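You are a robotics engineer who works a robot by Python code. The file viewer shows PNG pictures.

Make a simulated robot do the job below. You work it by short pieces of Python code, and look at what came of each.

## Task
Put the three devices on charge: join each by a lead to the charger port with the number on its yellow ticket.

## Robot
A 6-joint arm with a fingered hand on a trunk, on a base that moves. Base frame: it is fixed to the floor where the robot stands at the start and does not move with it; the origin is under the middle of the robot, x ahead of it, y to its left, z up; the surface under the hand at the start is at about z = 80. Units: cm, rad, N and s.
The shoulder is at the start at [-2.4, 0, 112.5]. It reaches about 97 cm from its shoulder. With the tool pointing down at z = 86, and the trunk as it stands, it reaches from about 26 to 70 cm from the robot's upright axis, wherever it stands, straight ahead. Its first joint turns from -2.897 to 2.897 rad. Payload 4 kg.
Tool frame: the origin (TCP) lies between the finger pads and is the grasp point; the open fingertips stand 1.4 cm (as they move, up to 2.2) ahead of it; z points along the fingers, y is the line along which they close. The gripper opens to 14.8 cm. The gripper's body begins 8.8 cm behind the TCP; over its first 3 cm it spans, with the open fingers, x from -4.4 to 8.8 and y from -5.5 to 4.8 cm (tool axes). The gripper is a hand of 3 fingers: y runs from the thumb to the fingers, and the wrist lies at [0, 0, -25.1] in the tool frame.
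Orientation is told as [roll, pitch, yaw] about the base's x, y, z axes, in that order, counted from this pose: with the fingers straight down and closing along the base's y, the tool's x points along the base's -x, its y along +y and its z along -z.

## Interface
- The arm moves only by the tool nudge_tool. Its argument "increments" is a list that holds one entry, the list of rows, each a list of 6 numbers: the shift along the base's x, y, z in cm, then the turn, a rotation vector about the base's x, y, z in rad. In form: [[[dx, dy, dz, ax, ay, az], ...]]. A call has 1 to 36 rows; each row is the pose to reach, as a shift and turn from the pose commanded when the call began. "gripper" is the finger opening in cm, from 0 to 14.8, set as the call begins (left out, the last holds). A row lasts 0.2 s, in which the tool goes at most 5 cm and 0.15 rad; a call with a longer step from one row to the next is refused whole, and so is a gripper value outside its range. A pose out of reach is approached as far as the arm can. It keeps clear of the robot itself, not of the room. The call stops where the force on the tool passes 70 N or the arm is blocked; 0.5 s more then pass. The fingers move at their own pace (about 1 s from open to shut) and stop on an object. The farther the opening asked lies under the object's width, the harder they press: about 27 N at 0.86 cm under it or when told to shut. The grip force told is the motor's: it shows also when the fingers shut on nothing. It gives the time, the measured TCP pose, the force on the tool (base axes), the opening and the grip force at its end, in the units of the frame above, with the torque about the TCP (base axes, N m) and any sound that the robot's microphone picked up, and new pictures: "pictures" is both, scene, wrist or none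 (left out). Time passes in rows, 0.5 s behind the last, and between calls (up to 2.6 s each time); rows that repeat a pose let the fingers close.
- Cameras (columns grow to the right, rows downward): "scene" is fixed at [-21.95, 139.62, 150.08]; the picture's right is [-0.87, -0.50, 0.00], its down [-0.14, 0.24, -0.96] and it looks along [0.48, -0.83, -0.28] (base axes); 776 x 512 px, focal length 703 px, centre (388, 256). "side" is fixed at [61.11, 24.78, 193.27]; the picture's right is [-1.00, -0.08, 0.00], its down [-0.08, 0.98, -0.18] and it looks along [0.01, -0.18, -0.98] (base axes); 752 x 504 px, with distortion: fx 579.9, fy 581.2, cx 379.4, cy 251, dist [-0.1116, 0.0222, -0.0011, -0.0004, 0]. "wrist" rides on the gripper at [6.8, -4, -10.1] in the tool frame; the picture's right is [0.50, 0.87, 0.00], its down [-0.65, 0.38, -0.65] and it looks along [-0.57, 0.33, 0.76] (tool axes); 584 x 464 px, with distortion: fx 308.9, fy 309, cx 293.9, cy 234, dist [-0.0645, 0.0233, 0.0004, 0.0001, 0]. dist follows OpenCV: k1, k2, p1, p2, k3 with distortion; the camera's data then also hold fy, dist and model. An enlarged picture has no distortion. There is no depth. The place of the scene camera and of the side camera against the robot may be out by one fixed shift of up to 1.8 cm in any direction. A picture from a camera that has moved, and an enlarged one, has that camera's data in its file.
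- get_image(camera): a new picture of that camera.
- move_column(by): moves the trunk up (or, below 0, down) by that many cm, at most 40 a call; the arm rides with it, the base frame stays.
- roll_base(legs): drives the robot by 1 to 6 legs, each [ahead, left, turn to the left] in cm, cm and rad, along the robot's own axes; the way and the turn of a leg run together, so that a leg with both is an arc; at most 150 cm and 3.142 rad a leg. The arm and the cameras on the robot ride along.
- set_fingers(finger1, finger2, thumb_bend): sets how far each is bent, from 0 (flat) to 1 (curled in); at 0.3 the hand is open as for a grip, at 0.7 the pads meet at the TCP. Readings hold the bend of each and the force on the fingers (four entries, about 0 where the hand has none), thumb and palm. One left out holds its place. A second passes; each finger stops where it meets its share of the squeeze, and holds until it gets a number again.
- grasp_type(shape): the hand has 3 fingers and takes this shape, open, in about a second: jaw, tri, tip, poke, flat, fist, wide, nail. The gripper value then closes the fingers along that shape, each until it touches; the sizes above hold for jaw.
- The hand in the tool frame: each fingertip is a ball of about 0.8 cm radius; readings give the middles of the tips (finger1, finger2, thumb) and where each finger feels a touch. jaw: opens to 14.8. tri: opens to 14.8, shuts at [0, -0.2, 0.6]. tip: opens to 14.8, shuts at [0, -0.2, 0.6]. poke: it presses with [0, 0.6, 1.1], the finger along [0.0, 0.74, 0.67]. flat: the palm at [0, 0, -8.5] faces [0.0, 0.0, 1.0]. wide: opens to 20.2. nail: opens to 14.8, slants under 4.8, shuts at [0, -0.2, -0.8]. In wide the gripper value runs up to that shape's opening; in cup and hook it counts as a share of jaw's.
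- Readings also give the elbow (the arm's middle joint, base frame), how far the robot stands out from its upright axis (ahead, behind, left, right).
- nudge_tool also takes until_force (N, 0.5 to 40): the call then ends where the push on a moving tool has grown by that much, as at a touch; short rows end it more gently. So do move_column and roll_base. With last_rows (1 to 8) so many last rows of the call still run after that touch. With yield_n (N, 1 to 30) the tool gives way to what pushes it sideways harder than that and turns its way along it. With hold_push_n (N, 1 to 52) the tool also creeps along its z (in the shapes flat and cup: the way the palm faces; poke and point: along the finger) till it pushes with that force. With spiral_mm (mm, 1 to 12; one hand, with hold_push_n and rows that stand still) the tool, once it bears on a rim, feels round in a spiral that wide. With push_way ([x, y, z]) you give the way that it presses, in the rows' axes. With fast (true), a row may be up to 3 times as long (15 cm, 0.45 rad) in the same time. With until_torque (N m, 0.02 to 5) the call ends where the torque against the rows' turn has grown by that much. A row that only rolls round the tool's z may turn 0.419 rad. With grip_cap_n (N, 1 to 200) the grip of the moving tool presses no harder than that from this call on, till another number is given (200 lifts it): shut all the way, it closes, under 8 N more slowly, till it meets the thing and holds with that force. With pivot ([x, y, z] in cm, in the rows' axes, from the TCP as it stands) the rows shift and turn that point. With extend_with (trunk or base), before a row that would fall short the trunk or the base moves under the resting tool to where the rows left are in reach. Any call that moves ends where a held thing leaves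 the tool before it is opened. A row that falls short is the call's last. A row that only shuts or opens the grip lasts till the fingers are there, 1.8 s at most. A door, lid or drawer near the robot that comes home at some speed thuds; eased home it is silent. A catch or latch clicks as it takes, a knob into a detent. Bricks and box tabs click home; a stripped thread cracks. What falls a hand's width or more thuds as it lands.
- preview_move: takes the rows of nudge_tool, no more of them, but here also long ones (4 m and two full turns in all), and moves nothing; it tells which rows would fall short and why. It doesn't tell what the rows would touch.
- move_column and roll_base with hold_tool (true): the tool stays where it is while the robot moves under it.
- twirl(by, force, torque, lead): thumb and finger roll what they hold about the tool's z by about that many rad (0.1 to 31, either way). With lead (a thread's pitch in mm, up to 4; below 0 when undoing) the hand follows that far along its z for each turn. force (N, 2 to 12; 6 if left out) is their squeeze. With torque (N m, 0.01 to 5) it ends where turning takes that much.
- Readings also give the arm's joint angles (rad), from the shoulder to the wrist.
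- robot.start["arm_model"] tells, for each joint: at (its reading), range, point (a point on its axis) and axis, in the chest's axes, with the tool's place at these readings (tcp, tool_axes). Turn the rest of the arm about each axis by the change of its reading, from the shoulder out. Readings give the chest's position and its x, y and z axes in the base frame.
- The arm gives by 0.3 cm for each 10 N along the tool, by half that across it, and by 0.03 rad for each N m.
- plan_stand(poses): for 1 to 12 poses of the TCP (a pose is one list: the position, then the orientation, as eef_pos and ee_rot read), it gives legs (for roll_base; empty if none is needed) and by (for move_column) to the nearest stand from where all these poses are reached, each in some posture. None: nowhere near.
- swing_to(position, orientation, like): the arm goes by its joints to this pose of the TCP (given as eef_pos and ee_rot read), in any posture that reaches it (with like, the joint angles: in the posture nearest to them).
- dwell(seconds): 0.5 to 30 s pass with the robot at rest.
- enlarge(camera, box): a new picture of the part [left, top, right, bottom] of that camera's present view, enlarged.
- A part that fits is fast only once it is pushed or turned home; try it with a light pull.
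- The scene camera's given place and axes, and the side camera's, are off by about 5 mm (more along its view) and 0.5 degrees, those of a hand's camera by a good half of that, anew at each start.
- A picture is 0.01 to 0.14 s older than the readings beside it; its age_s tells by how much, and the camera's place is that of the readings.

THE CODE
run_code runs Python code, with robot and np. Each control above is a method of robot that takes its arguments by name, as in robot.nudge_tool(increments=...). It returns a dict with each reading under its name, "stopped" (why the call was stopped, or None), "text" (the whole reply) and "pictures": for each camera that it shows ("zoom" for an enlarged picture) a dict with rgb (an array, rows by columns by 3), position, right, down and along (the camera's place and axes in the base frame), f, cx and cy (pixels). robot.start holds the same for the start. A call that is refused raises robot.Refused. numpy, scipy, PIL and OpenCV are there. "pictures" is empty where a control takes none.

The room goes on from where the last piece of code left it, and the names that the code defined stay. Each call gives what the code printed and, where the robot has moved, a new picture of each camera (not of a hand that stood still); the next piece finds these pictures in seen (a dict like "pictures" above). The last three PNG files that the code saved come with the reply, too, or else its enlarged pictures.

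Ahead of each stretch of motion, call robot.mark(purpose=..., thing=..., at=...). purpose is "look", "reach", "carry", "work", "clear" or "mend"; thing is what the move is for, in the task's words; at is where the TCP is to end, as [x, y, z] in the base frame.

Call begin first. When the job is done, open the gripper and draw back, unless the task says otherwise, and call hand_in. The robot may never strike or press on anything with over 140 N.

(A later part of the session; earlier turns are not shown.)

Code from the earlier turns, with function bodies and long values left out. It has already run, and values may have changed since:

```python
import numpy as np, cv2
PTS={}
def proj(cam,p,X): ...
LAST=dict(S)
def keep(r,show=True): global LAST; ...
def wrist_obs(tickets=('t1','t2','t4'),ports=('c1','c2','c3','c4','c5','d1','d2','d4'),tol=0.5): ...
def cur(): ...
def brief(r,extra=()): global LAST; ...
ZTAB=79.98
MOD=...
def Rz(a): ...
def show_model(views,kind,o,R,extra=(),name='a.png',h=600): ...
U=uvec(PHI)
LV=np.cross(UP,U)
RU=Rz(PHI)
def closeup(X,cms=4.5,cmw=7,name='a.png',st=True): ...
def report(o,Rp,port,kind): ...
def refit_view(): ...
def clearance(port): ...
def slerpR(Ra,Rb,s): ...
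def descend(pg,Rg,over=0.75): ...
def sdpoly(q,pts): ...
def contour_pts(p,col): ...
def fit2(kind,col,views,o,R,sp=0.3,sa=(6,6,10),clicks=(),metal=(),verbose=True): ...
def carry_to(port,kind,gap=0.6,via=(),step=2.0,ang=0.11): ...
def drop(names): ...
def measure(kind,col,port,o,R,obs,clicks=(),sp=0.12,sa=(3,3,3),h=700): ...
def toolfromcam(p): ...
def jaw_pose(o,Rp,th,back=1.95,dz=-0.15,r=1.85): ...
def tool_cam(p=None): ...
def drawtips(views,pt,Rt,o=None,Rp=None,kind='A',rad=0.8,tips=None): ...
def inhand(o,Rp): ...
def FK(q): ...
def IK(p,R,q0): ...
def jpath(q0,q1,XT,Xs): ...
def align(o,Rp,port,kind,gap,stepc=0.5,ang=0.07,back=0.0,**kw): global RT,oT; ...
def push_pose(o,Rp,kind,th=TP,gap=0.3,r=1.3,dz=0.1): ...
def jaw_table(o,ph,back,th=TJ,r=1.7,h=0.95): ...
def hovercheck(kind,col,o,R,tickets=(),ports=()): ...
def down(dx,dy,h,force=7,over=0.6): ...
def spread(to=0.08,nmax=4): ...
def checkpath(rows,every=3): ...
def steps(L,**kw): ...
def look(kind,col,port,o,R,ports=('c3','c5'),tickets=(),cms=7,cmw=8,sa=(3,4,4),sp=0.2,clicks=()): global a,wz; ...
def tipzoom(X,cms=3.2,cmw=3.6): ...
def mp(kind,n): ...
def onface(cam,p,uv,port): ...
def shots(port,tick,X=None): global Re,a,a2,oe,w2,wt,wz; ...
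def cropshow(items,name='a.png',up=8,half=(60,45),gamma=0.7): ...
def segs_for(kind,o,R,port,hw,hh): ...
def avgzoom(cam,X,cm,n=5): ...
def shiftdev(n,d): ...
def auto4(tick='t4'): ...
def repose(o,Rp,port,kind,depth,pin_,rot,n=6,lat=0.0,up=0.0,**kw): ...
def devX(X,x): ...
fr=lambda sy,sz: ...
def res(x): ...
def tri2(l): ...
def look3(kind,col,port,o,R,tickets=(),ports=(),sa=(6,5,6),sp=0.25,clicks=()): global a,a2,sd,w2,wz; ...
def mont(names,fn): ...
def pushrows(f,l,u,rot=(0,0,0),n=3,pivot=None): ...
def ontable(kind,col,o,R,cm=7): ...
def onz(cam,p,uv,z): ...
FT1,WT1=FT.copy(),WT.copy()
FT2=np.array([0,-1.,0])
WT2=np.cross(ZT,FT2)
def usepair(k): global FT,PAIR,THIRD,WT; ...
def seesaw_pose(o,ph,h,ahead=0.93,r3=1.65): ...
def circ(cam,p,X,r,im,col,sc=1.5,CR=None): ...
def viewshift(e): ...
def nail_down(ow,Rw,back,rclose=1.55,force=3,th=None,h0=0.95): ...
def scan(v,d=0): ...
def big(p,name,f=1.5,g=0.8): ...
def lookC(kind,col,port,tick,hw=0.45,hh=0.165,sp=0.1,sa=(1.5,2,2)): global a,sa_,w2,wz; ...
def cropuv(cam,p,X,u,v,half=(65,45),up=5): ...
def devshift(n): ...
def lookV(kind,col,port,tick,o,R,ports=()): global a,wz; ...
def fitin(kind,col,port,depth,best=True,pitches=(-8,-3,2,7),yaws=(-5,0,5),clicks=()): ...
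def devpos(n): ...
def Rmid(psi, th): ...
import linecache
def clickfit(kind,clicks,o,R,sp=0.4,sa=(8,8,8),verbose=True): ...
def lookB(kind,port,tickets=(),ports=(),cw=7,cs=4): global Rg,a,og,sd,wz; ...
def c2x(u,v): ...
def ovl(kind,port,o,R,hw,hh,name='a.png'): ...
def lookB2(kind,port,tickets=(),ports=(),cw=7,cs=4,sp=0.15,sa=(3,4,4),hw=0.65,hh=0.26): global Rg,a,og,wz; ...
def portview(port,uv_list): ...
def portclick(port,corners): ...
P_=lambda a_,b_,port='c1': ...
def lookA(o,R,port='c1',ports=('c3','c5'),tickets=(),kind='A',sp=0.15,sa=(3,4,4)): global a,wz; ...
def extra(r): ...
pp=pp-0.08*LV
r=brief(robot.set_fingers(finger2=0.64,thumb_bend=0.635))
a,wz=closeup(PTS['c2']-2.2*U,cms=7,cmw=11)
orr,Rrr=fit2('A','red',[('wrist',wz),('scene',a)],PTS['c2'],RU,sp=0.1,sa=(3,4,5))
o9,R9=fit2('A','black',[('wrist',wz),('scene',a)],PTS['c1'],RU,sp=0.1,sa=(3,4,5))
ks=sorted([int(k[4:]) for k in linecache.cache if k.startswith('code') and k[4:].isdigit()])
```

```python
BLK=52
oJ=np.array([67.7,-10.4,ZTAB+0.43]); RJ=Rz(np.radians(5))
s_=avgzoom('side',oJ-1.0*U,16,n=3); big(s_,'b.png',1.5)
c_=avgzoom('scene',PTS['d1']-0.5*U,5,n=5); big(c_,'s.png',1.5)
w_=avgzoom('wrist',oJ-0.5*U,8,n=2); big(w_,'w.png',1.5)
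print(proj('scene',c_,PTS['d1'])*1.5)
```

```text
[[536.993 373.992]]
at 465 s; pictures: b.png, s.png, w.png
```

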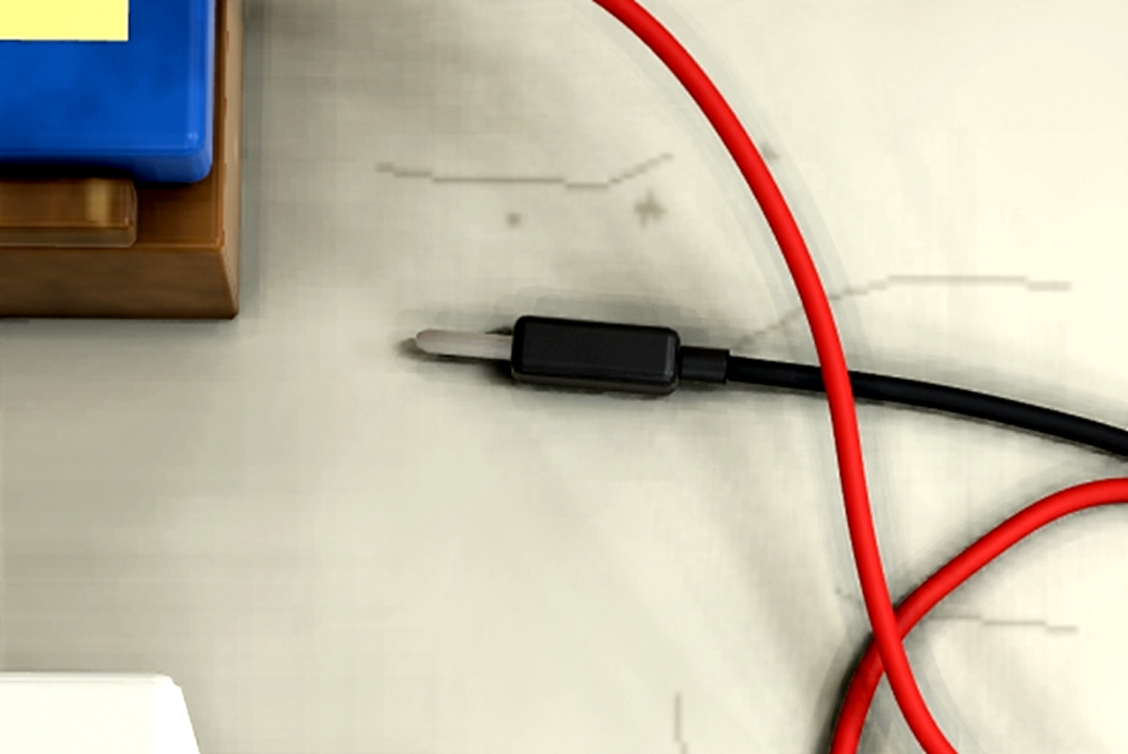

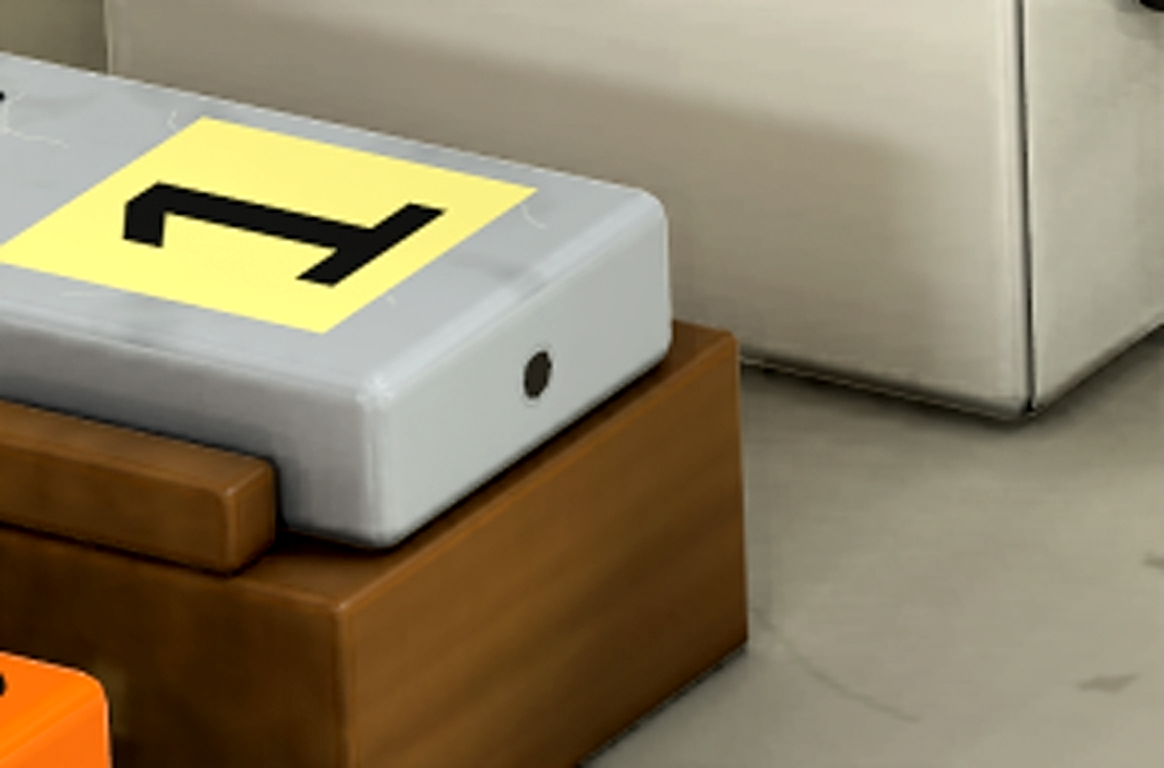

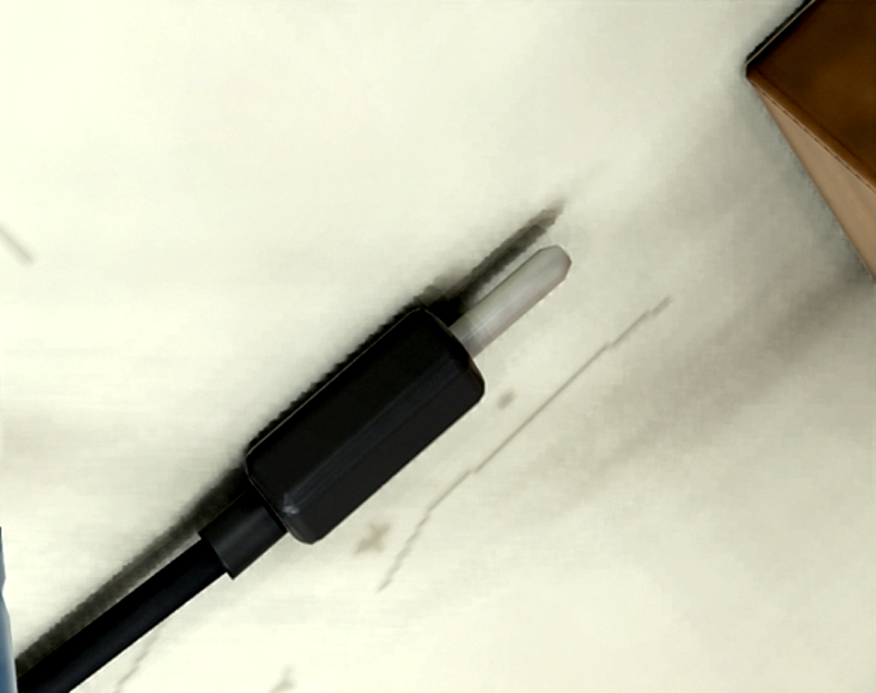

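```python
import inspect, linecache
print(MOD, oJ, RJ, FT1,WT1,FT2,WT2)
print(PTS)
sdv=robot.get_image(camera='side')['pictures']['side']
scv=robot.get_image(camera='scene')['pictures']['scene']
big(sdv,'a.png',1.8,0.8); big(scv,'b.png',1.8,0.8)
s_=avgzoom('side',np.array([65.5,-10.5,80.4]),16,n=3); big(s_,'c.png',1.8,0.7)
print(LAST['text'])
```

```text
{'A': {'L': 2.6, 'w': 0.8, 'h': 0.4, 'l': 0.9, 'mw': 0.6, 'mh': 0.225, 'rad': 0.18, 'ch': 0.2, 'cy': 0.07, 'cz': 0.13}, 'C': {'L': 2.2, 'w': 0.62, 'h': 0.33, 'l': 0.66, 'mw': 0.42, 'mh': 0.13, 'rad': 0.17, 'ch': 0.18, 'cy': 0.08, 'cz': 0.07}, 'J': {'L': 2.4, 'w': 0.43, 'h': 0.43, 'l': 1.4, 'mw': 0.175, 'mh': 0.175, 'rad': 0.18, 'ch': 0.2, 'cy': 0.11, 'cz': 0.11}} [ 67.7  -10.4   80.41] [[ 0.996 -0.087  0.   ]
 [ 0.087  0.996  0.   ]
 [ 0.     0.     1.   ]] [0.866 0.5   0.   ] [-0.5    0.866  0.   ] [ 0. -1.  0.] [ 1.  0. -0.]
{'c1': array([69.693, 13.282, 84.175]), 'c2': array([69.963,  9.695, 84.173]), 'c3': array([70.231,  6.106, 84.171]), 'c4': array([70.506,  2.503, 84.174]), 'c5': array([70.772, -1.091, 84.175]), 'd1': array([68.862, 24.558, 84.173]), 'd2': array([ 71.897, -15.332,  84.173]), 'd4': array([68.035, 36.477, 84.173]), 't1fl': array([73.64 , 26.716, 85.093]), 't1fr': array([73.908, 23.139, 85.092]), 't1nl': array([69.867, 26.436, 85.096]), 't1nr': array([70.134, 22.858, 85.096]), 't2fl': array([ 76.657, -13.188,  84.999]), 't2fr': array([ 76.926, -16.743,  84.997]), 't2nl': array([ 72.908, -13.47 ,  85.001]), 't2nr': array([ 73.178, -17.024,  84.999]), 't4fl': array([72.8  , 38.673, 84.894]), 't4fr': array([73.098, 35.097, 84.894]), 't4nl': array([69.023, 38.361, 84.897]), 't4nr': array([69.32 , 34.785, 84.896])}
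t: 464.6
eef_pos: [67.38, 9.36, 84.95]
ee_rot: [0.28, 0.449, -2.476]
contact_force: [0.0, 0.6, -0.8]
mean force: [-2.65, 0.18, 0.08]
wrist_torque: [0.02, 0.02, 0.0]
gripper_width: 11.02
gripper_force: 0.1
shape: fingers
bend: [0.03, 0.64, 0.63]
finger forces: [0.0, 0.0, 0.0, 0.0, 0.1, 0.0]
fingertips: [[9.72, 5.6, -1.28], [-1.76, 0.96, 0.46], [-0.02, -2.01, 0.67]]
joint angles: [-0.033, 0.096, 0.0, 1.965, 0.059, 0.328, 0.948]
elbow: [26.35, 7.21, 126.65]
trunk travel left (down, up): [-7.6, 24.1]
robot x, y, heading: [13.65, 6.56, -0.003]
stands out: [63.9, 31.7, 35.2, 26.0]
chest position: [7.96, 7.15, 93.01]
chest axes: [[0.9741, -0.003, -0.226], [0.0031, 1.0, 0.0], [0.226, -0.0007, 0.9741]]
at 465 s; pictures: a.png, b.png, c.png
```

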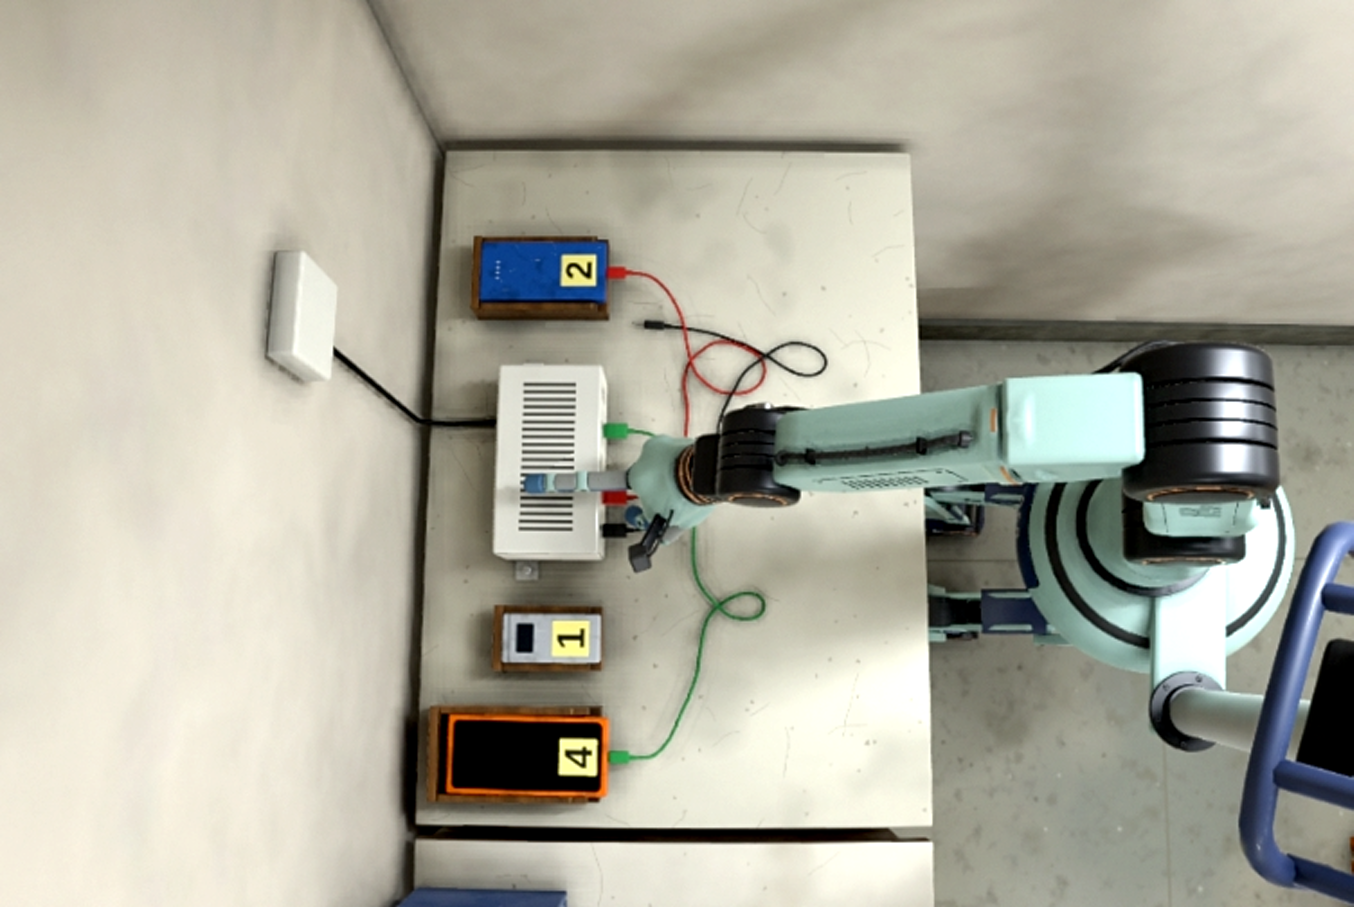

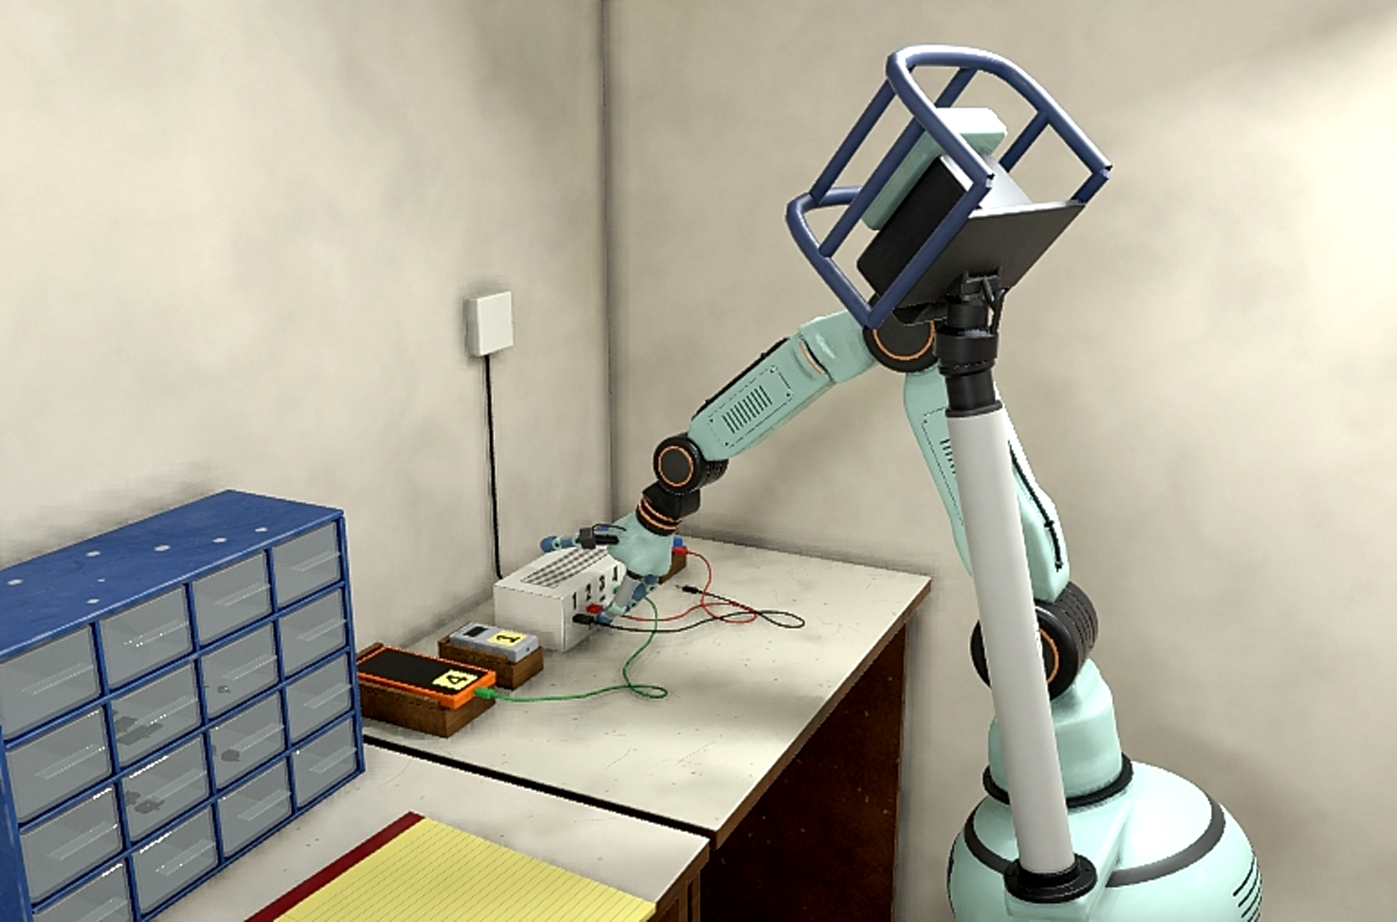

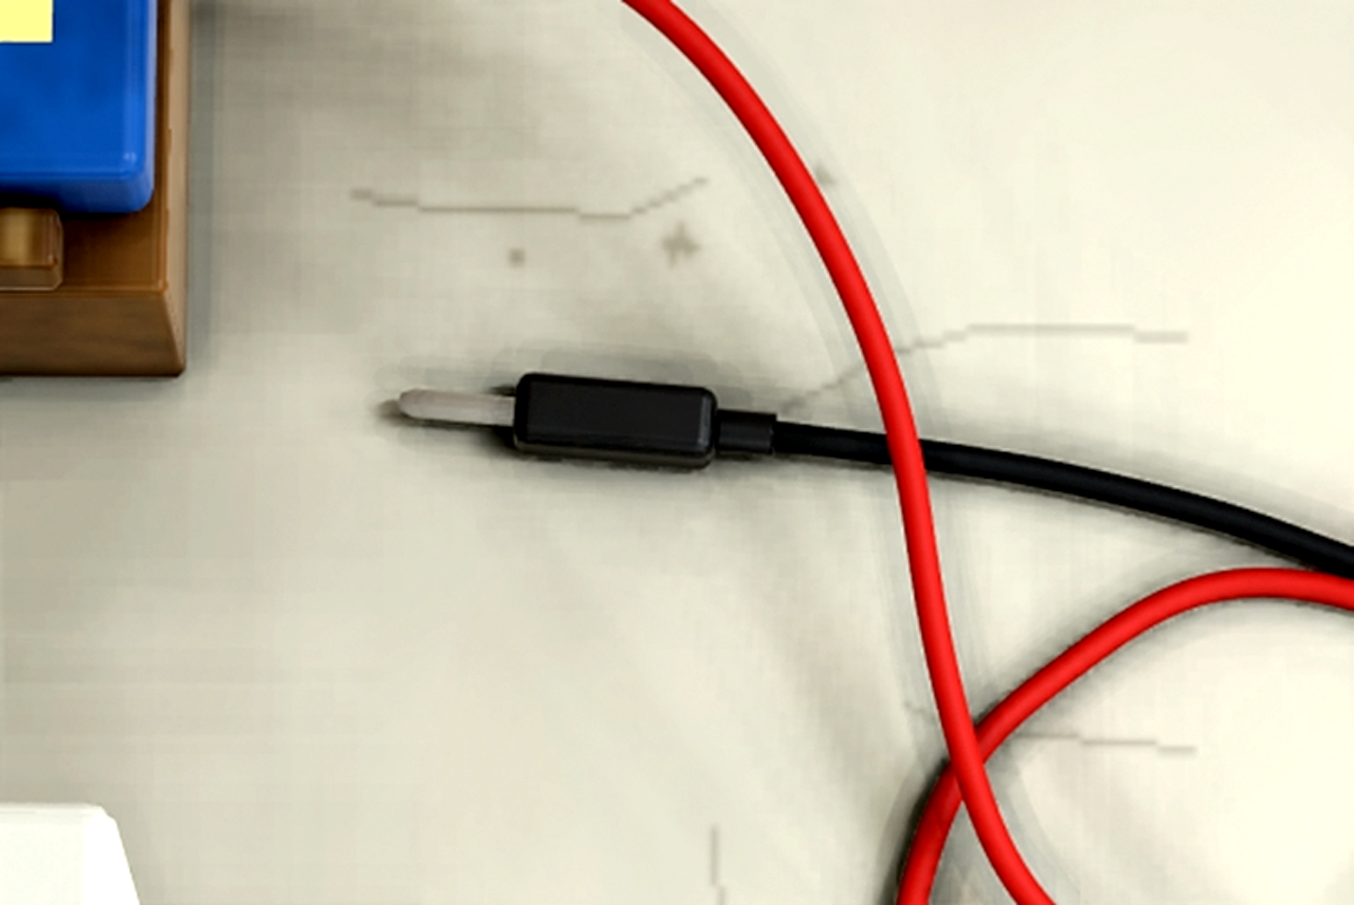

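```python
oJ1,RJ1,c_,s_=ontable('J','black',np.array([67.3,-10.7,80.41]),Rz(np.radians(7.5)))
show_model([('scene',c_),('side',s_)],'J',oJ1,RJ1)
big(c_,'b.png',1.7,0.7); big(s_,'c.png',1.7,0.7)
ks=sorted([k for k in linecache.cache if k.startswith('code')],key=lambda s:int(s[4:]))
print(ks[-5:])
```

```text
plug o [ 67.502 -10.86   80.351] rpy [ 0.   0.4 -0.7] sd [0.02 0.01 0.01] [0.5 0.6 0.6] n,rms [(134, 0.02), (148, 0.021)] clk []
['code360', 'code361', 'code362', 'code363', 'code364']
at 465 s; pictures: a.png, b.png, c.png
```

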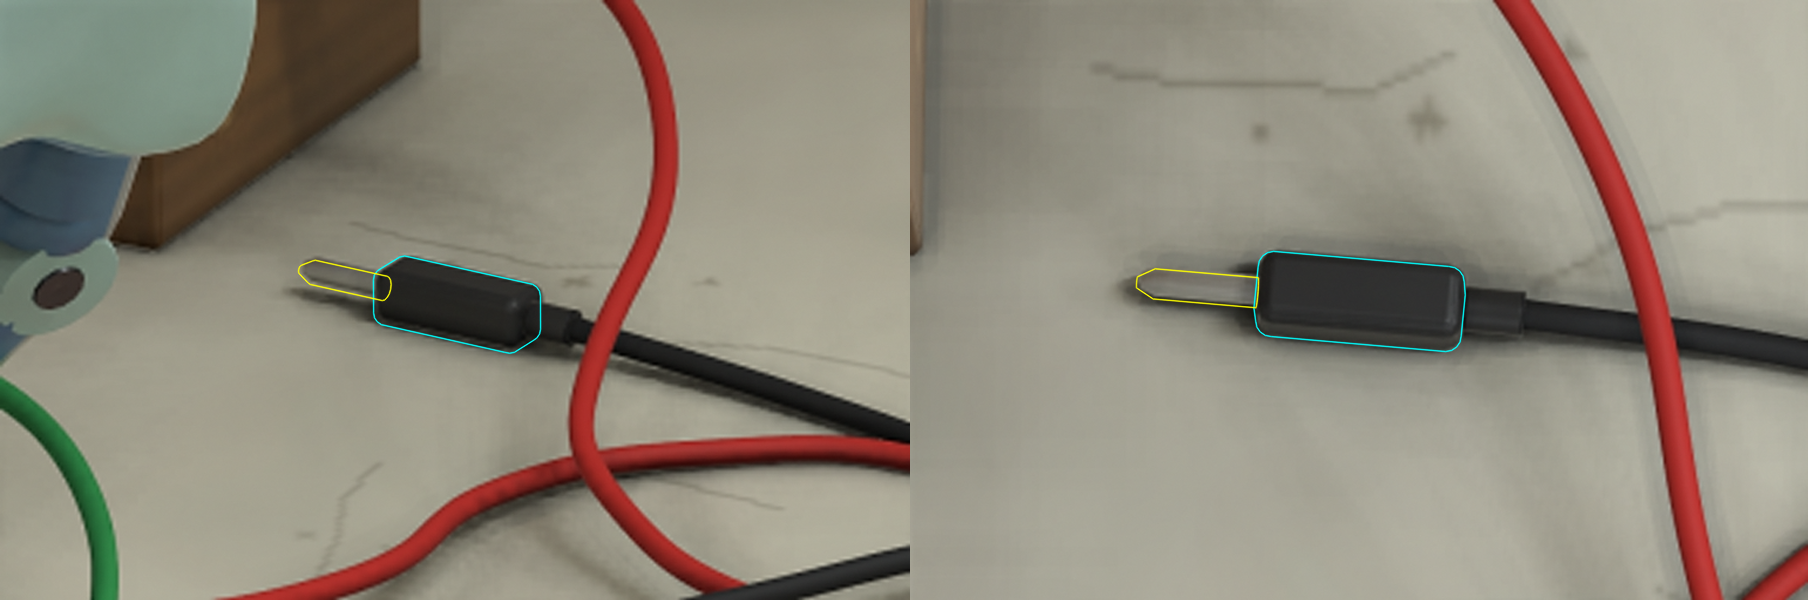

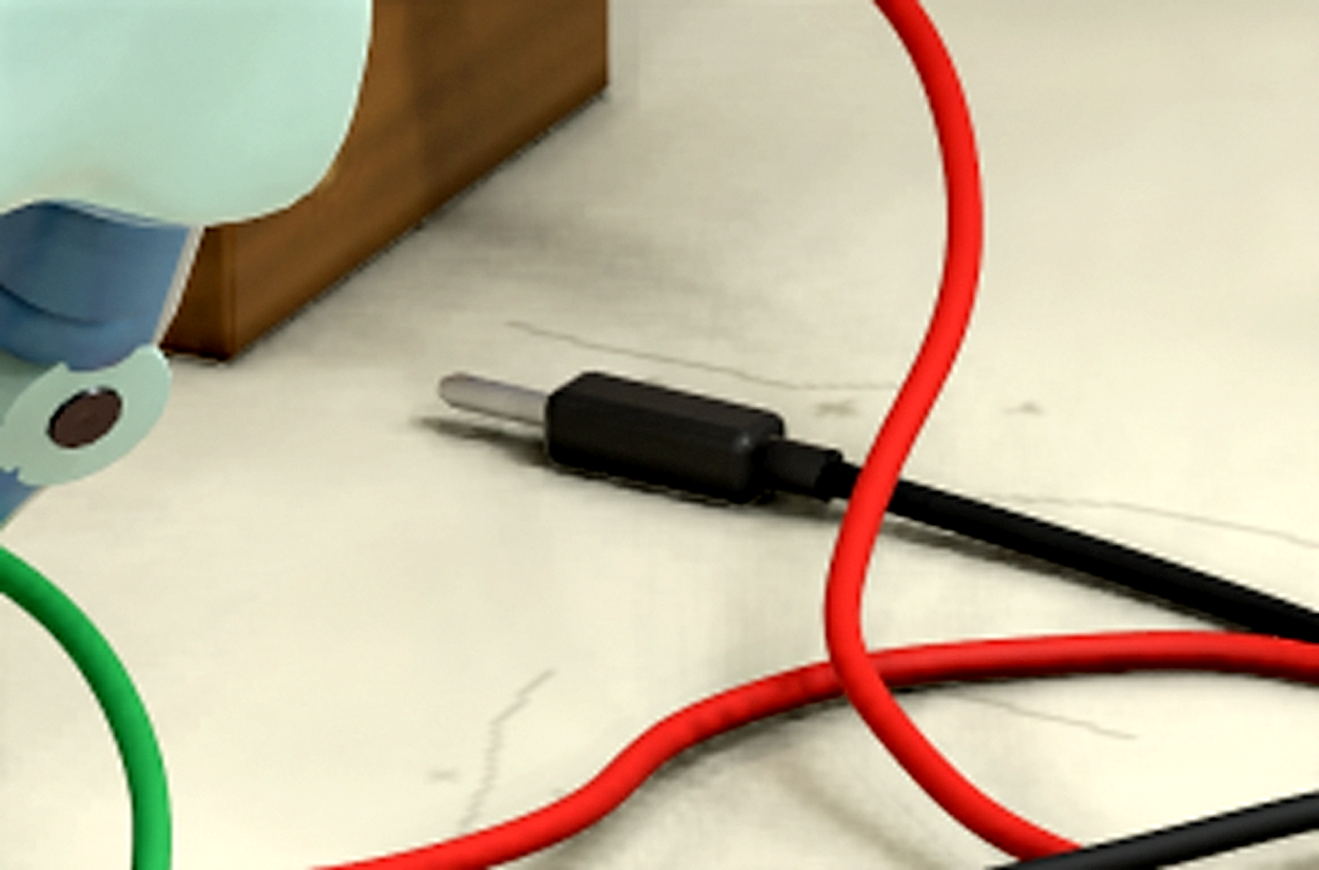

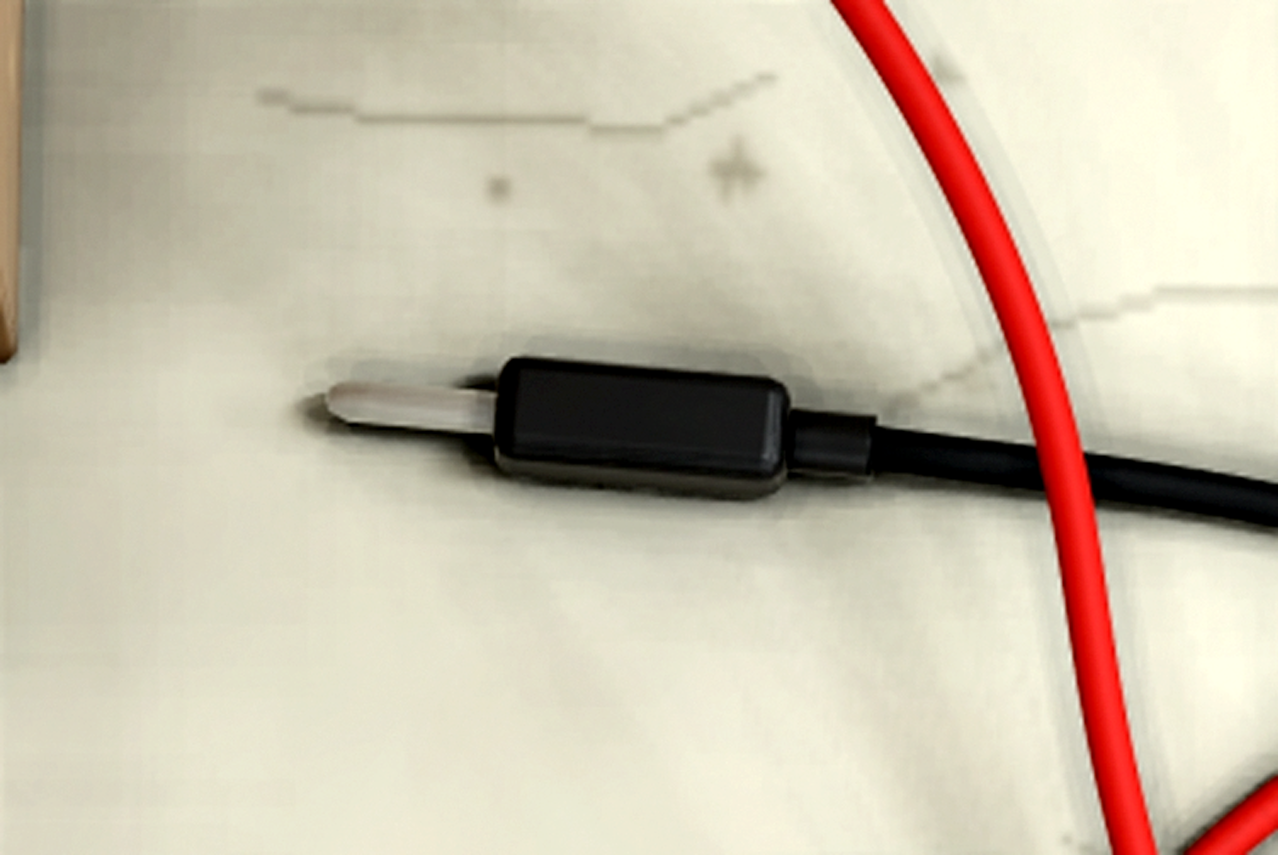

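```python
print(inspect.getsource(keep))
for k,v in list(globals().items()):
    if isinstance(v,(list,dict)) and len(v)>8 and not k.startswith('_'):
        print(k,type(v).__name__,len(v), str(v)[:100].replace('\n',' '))
import os; print(sorted(os.listdir('.'))[:80])
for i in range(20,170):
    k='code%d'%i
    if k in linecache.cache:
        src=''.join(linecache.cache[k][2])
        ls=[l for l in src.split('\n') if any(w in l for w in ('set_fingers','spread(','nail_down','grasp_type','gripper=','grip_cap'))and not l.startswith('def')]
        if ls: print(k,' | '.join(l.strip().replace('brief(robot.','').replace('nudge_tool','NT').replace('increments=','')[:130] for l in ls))
```

```text
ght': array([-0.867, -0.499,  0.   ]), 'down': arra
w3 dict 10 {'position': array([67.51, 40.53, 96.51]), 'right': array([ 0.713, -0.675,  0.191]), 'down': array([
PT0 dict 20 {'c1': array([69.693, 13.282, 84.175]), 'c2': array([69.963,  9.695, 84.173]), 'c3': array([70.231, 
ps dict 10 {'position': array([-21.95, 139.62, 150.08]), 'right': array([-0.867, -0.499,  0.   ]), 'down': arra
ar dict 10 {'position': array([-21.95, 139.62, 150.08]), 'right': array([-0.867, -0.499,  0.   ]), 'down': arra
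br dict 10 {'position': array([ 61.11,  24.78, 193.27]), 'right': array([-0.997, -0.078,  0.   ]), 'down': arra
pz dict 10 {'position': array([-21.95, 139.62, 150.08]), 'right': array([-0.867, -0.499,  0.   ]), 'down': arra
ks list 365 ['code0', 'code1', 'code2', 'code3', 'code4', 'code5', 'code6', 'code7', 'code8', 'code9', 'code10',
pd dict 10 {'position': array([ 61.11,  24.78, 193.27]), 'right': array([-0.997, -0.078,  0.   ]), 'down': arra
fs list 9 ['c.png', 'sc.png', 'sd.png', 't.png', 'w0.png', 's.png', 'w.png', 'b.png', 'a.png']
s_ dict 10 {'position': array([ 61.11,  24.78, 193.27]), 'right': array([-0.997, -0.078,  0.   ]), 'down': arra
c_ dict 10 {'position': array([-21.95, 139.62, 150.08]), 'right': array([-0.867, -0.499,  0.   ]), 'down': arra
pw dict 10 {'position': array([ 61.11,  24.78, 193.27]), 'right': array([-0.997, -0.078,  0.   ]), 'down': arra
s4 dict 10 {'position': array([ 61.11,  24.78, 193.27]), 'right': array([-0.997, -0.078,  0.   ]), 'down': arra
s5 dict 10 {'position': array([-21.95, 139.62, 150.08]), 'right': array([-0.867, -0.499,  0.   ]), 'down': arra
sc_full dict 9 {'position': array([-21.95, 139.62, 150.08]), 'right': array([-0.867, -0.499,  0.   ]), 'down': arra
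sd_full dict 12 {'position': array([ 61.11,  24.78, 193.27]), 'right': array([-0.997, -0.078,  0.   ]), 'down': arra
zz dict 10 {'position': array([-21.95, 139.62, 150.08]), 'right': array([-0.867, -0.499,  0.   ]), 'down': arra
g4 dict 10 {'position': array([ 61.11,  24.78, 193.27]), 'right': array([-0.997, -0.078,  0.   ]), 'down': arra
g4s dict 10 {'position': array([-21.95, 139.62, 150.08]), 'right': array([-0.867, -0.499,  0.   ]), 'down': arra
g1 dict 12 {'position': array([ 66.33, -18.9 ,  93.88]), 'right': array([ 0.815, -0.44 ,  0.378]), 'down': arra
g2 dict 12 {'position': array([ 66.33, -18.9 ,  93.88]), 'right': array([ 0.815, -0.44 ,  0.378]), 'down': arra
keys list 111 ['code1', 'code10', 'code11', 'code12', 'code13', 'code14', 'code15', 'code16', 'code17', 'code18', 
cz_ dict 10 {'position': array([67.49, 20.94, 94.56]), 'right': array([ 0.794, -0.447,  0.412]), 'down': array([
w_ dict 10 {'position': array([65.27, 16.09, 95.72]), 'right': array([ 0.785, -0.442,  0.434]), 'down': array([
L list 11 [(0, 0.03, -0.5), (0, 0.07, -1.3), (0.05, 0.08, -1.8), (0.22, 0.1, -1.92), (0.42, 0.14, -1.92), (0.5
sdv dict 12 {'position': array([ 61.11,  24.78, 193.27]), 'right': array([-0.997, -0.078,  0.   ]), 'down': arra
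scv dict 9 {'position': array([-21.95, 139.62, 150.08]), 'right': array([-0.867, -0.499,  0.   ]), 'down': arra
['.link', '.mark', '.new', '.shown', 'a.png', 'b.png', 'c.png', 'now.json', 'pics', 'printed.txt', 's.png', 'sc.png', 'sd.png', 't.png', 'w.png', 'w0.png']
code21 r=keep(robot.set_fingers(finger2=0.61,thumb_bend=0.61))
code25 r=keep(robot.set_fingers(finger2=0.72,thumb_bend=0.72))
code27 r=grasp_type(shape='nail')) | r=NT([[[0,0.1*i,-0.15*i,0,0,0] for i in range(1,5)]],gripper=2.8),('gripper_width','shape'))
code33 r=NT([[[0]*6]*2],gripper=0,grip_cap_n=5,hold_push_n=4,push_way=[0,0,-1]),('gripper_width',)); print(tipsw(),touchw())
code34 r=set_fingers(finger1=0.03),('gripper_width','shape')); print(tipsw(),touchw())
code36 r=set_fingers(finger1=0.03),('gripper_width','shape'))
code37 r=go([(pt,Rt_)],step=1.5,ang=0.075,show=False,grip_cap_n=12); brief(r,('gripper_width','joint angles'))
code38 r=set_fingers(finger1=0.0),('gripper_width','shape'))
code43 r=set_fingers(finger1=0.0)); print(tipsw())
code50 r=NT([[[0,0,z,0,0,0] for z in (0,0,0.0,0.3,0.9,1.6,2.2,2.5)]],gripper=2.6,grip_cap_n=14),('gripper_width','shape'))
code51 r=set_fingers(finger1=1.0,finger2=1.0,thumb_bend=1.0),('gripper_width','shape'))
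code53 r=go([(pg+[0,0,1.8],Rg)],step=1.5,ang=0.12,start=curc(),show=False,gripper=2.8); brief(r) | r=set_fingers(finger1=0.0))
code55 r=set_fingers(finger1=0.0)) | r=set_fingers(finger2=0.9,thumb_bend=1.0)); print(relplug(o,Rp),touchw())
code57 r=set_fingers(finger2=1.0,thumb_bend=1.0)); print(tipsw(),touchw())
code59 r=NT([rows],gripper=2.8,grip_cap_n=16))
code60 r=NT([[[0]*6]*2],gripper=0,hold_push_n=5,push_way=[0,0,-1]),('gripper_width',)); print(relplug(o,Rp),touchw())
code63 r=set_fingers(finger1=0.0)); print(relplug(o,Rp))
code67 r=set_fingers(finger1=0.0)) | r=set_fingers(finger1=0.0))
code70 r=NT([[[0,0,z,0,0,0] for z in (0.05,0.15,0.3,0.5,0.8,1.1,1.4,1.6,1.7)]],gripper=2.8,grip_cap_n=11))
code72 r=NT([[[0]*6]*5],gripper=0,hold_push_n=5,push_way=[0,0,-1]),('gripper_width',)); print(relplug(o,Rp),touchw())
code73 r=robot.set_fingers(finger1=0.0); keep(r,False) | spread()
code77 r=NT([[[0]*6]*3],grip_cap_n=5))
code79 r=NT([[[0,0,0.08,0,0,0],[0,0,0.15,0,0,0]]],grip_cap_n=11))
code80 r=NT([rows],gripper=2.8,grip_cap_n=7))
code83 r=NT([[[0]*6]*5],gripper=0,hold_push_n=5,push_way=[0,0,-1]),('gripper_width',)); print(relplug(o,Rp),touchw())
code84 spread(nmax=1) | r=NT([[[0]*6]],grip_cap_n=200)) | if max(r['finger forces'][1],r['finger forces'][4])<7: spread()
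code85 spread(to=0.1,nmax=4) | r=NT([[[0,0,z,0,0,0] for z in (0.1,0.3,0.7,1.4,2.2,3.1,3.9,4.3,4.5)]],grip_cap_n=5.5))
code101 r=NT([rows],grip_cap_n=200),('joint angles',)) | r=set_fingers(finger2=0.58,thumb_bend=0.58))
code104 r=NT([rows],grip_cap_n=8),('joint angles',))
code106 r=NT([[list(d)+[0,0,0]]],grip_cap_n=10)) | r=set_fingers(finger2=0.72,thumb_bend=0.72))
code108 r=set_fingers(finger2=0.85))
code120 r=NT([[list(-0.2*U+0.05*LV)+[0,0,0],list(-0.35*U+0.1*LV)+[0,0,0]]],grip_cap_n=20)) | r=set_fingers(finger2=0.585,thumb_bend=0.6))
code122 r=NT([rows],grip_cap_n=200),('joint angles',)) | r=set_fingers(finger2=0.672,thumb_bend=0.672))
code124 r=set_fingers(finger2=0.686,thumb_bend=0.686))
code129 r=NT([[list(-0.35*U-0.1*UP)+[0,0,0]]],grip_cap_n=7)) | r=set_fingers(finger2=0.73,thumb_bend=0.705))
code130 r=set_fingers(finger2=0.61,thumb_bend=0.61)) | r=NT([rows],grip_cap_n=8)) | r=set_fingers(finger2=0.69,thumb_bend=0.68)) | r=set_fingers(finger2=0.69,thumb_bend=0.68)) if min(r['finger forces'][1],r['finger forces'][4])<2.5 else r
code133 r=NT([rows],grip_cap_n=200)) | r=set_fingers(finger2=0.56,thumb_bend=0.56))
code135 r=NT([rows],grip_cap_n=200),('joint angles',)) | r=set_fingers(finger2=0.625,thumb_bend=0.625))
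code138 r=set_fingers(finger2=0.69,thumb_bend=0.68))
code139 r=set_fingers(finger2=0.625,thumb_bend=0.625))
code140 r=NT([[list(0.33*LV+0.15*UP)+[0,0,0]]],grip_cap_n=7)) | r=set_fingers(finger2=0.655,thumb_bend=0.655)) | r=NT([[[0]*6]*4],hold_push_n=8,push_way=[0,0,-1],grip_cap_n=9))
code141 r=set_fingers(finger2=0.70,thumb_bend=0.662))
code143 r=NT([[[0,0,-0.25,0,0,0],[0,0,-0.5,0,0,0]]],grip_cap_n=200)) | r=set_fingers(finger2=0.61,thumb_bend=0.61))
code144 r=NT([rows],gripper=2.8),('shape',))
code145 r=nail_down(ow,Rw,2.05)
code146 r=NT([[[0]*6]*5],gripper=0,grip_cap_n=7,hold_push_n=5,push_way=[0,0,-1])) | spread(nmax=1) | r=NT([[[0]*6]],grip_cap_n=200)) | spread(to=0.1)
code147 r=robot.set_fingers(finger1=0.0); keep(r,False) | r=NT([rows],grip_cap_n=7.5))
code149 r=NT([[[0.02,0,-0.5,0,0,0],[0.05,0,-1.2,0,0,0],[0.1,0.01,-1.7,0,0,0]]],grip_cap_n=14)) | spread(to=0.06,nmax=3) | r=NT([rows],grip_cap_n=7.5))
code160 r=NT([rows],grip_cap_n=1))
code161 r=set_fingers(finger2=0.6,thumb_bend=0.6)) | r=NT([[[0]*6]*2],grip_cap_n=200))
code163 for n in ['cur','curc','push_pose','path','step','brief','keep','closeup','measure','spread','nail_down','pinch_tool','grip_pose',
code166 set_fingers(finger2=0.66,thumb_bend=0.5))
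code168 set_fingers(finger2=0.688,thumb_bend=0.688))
at 465 s; pictures: none, as the robot has not moved
```

```python
wfull=robot.get_image(camera='wrist')['pictures']['wrist']; big(wfull,'a.png',2.2,0.7)
p_,R_=tool_cam(wfull) if False else cur()
tips=p_+np.array(LAST['fingertips'])@R_.T
wz_=avgzoom('wrist',tips[1:].mean(0),6,n=2); big(wz_,'b.png',2,0.6)
sz_=avgzoom('scene',tips[1:].mean(0)+[0,0,1.0],7,n=3); big(sz_,'c.png',1.8,0.6)
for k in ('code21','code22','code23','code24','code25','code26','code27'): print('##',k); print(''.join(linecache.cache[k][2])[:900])
```

```text
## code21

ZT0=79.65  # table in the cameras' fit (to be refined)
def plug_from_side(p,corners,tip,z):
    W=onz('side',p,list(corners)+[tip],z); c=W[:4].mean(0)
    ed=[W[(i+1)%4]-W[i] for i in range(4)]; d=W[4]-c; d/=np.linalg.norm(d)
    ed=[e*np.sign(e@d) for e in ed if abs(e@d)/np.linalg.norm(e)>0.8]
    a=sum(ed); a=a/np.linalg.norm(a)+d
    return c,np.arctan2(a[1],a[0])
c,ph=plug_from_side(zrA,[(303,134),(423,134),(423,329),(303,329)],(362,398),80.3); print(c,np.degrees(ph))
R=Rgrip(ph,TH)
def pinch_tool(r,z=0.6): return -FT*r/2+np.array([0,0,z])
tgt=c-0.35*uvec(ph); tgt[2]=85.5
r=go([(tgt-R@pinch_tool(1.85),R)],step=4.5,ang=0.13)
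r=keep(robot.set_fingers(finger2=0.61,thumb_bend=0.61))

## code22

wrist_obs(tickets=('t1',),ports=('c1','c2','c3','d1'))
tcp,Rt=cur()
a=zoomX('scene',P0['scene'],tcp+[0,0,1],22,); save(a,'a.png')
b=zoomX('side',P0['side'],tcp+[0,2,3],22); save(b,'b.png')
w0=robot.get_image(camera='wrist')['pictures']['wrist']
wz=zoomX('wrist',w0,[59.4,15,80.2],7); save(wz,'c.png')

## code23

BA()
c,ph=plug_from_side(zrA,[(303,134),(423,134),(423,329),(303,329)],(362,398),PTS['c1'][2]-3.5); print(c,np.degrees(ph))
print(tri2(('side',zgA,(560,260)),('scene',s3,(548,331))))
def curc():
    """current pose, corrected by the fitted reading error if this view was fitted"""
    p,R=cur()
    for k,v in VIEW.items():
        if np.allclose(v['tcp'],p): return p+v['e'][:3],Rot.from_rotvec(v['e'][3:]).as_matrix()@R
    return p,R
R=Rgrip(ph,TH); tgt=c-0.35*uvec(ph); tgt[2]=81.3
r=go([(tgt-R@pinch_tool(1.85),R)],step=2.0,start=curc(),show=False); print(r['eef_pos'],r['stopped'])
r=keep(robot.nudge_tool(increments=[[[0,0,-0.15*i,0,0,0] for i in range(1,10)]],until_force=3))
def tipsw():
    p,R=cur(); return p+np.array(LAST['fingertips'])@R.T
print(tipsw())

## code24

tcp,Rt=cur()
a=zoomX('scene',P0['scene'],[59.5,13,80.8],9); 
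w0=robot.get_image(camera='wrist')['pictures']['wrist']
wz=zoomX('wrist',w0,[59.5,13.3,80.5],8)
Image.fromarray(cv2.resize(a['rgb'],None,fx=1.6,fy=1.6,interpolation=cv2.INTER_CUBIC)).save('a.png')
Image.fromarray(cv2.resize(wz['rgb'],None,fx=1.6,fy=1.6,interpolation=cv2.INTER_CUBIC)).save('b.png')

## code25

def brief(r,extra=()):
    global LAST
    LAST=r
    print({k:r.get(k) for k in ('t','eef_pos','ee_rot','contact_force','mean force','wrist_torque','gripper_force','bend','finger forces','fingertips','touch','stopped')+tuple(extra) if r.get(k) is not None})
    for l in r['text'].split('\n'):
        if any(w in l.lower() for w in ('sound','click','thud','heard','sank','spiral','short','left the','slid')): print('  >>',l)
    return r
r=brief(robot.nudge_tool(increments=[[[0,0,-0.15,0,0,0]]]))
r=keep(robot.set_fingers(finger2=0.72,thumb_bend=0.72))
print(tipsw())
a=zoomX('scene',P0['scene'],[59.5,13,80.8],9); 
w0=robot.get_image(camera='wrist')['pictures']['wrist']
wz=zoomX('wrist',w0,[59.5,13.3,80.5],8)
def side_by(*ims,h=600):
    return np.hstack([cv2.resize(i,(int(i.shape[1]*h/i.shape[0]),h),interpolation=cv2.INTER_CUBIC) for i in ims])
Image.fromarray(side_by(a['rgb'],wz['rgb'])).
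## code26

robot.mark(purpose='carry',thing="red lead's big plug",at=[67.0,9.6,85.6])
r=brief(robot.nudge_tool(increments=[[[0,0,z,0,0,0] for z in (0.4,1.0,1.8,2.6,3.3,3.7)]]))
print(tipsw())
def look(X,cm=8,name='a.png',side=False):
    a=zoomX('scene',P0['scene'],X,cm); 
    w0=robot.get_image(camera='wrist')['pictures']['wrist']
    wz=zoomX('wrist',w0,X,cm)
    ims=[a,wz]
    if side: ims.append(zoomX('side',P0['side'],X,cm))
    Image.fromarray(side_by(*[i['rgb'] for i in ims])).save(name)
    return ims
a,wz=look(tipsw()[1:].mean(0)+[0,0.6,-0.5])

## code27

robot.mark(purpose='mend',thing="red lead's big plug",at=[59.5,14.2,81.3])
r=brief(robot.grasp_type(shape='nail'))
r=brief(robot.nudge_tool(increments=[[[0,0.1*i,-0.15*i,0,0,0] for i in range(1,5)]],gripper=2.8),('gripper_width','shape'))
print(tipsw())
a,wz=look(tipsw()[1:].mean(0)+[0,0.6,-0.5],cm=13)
at 465 s; pictures: a.png, b.png, c.png
```

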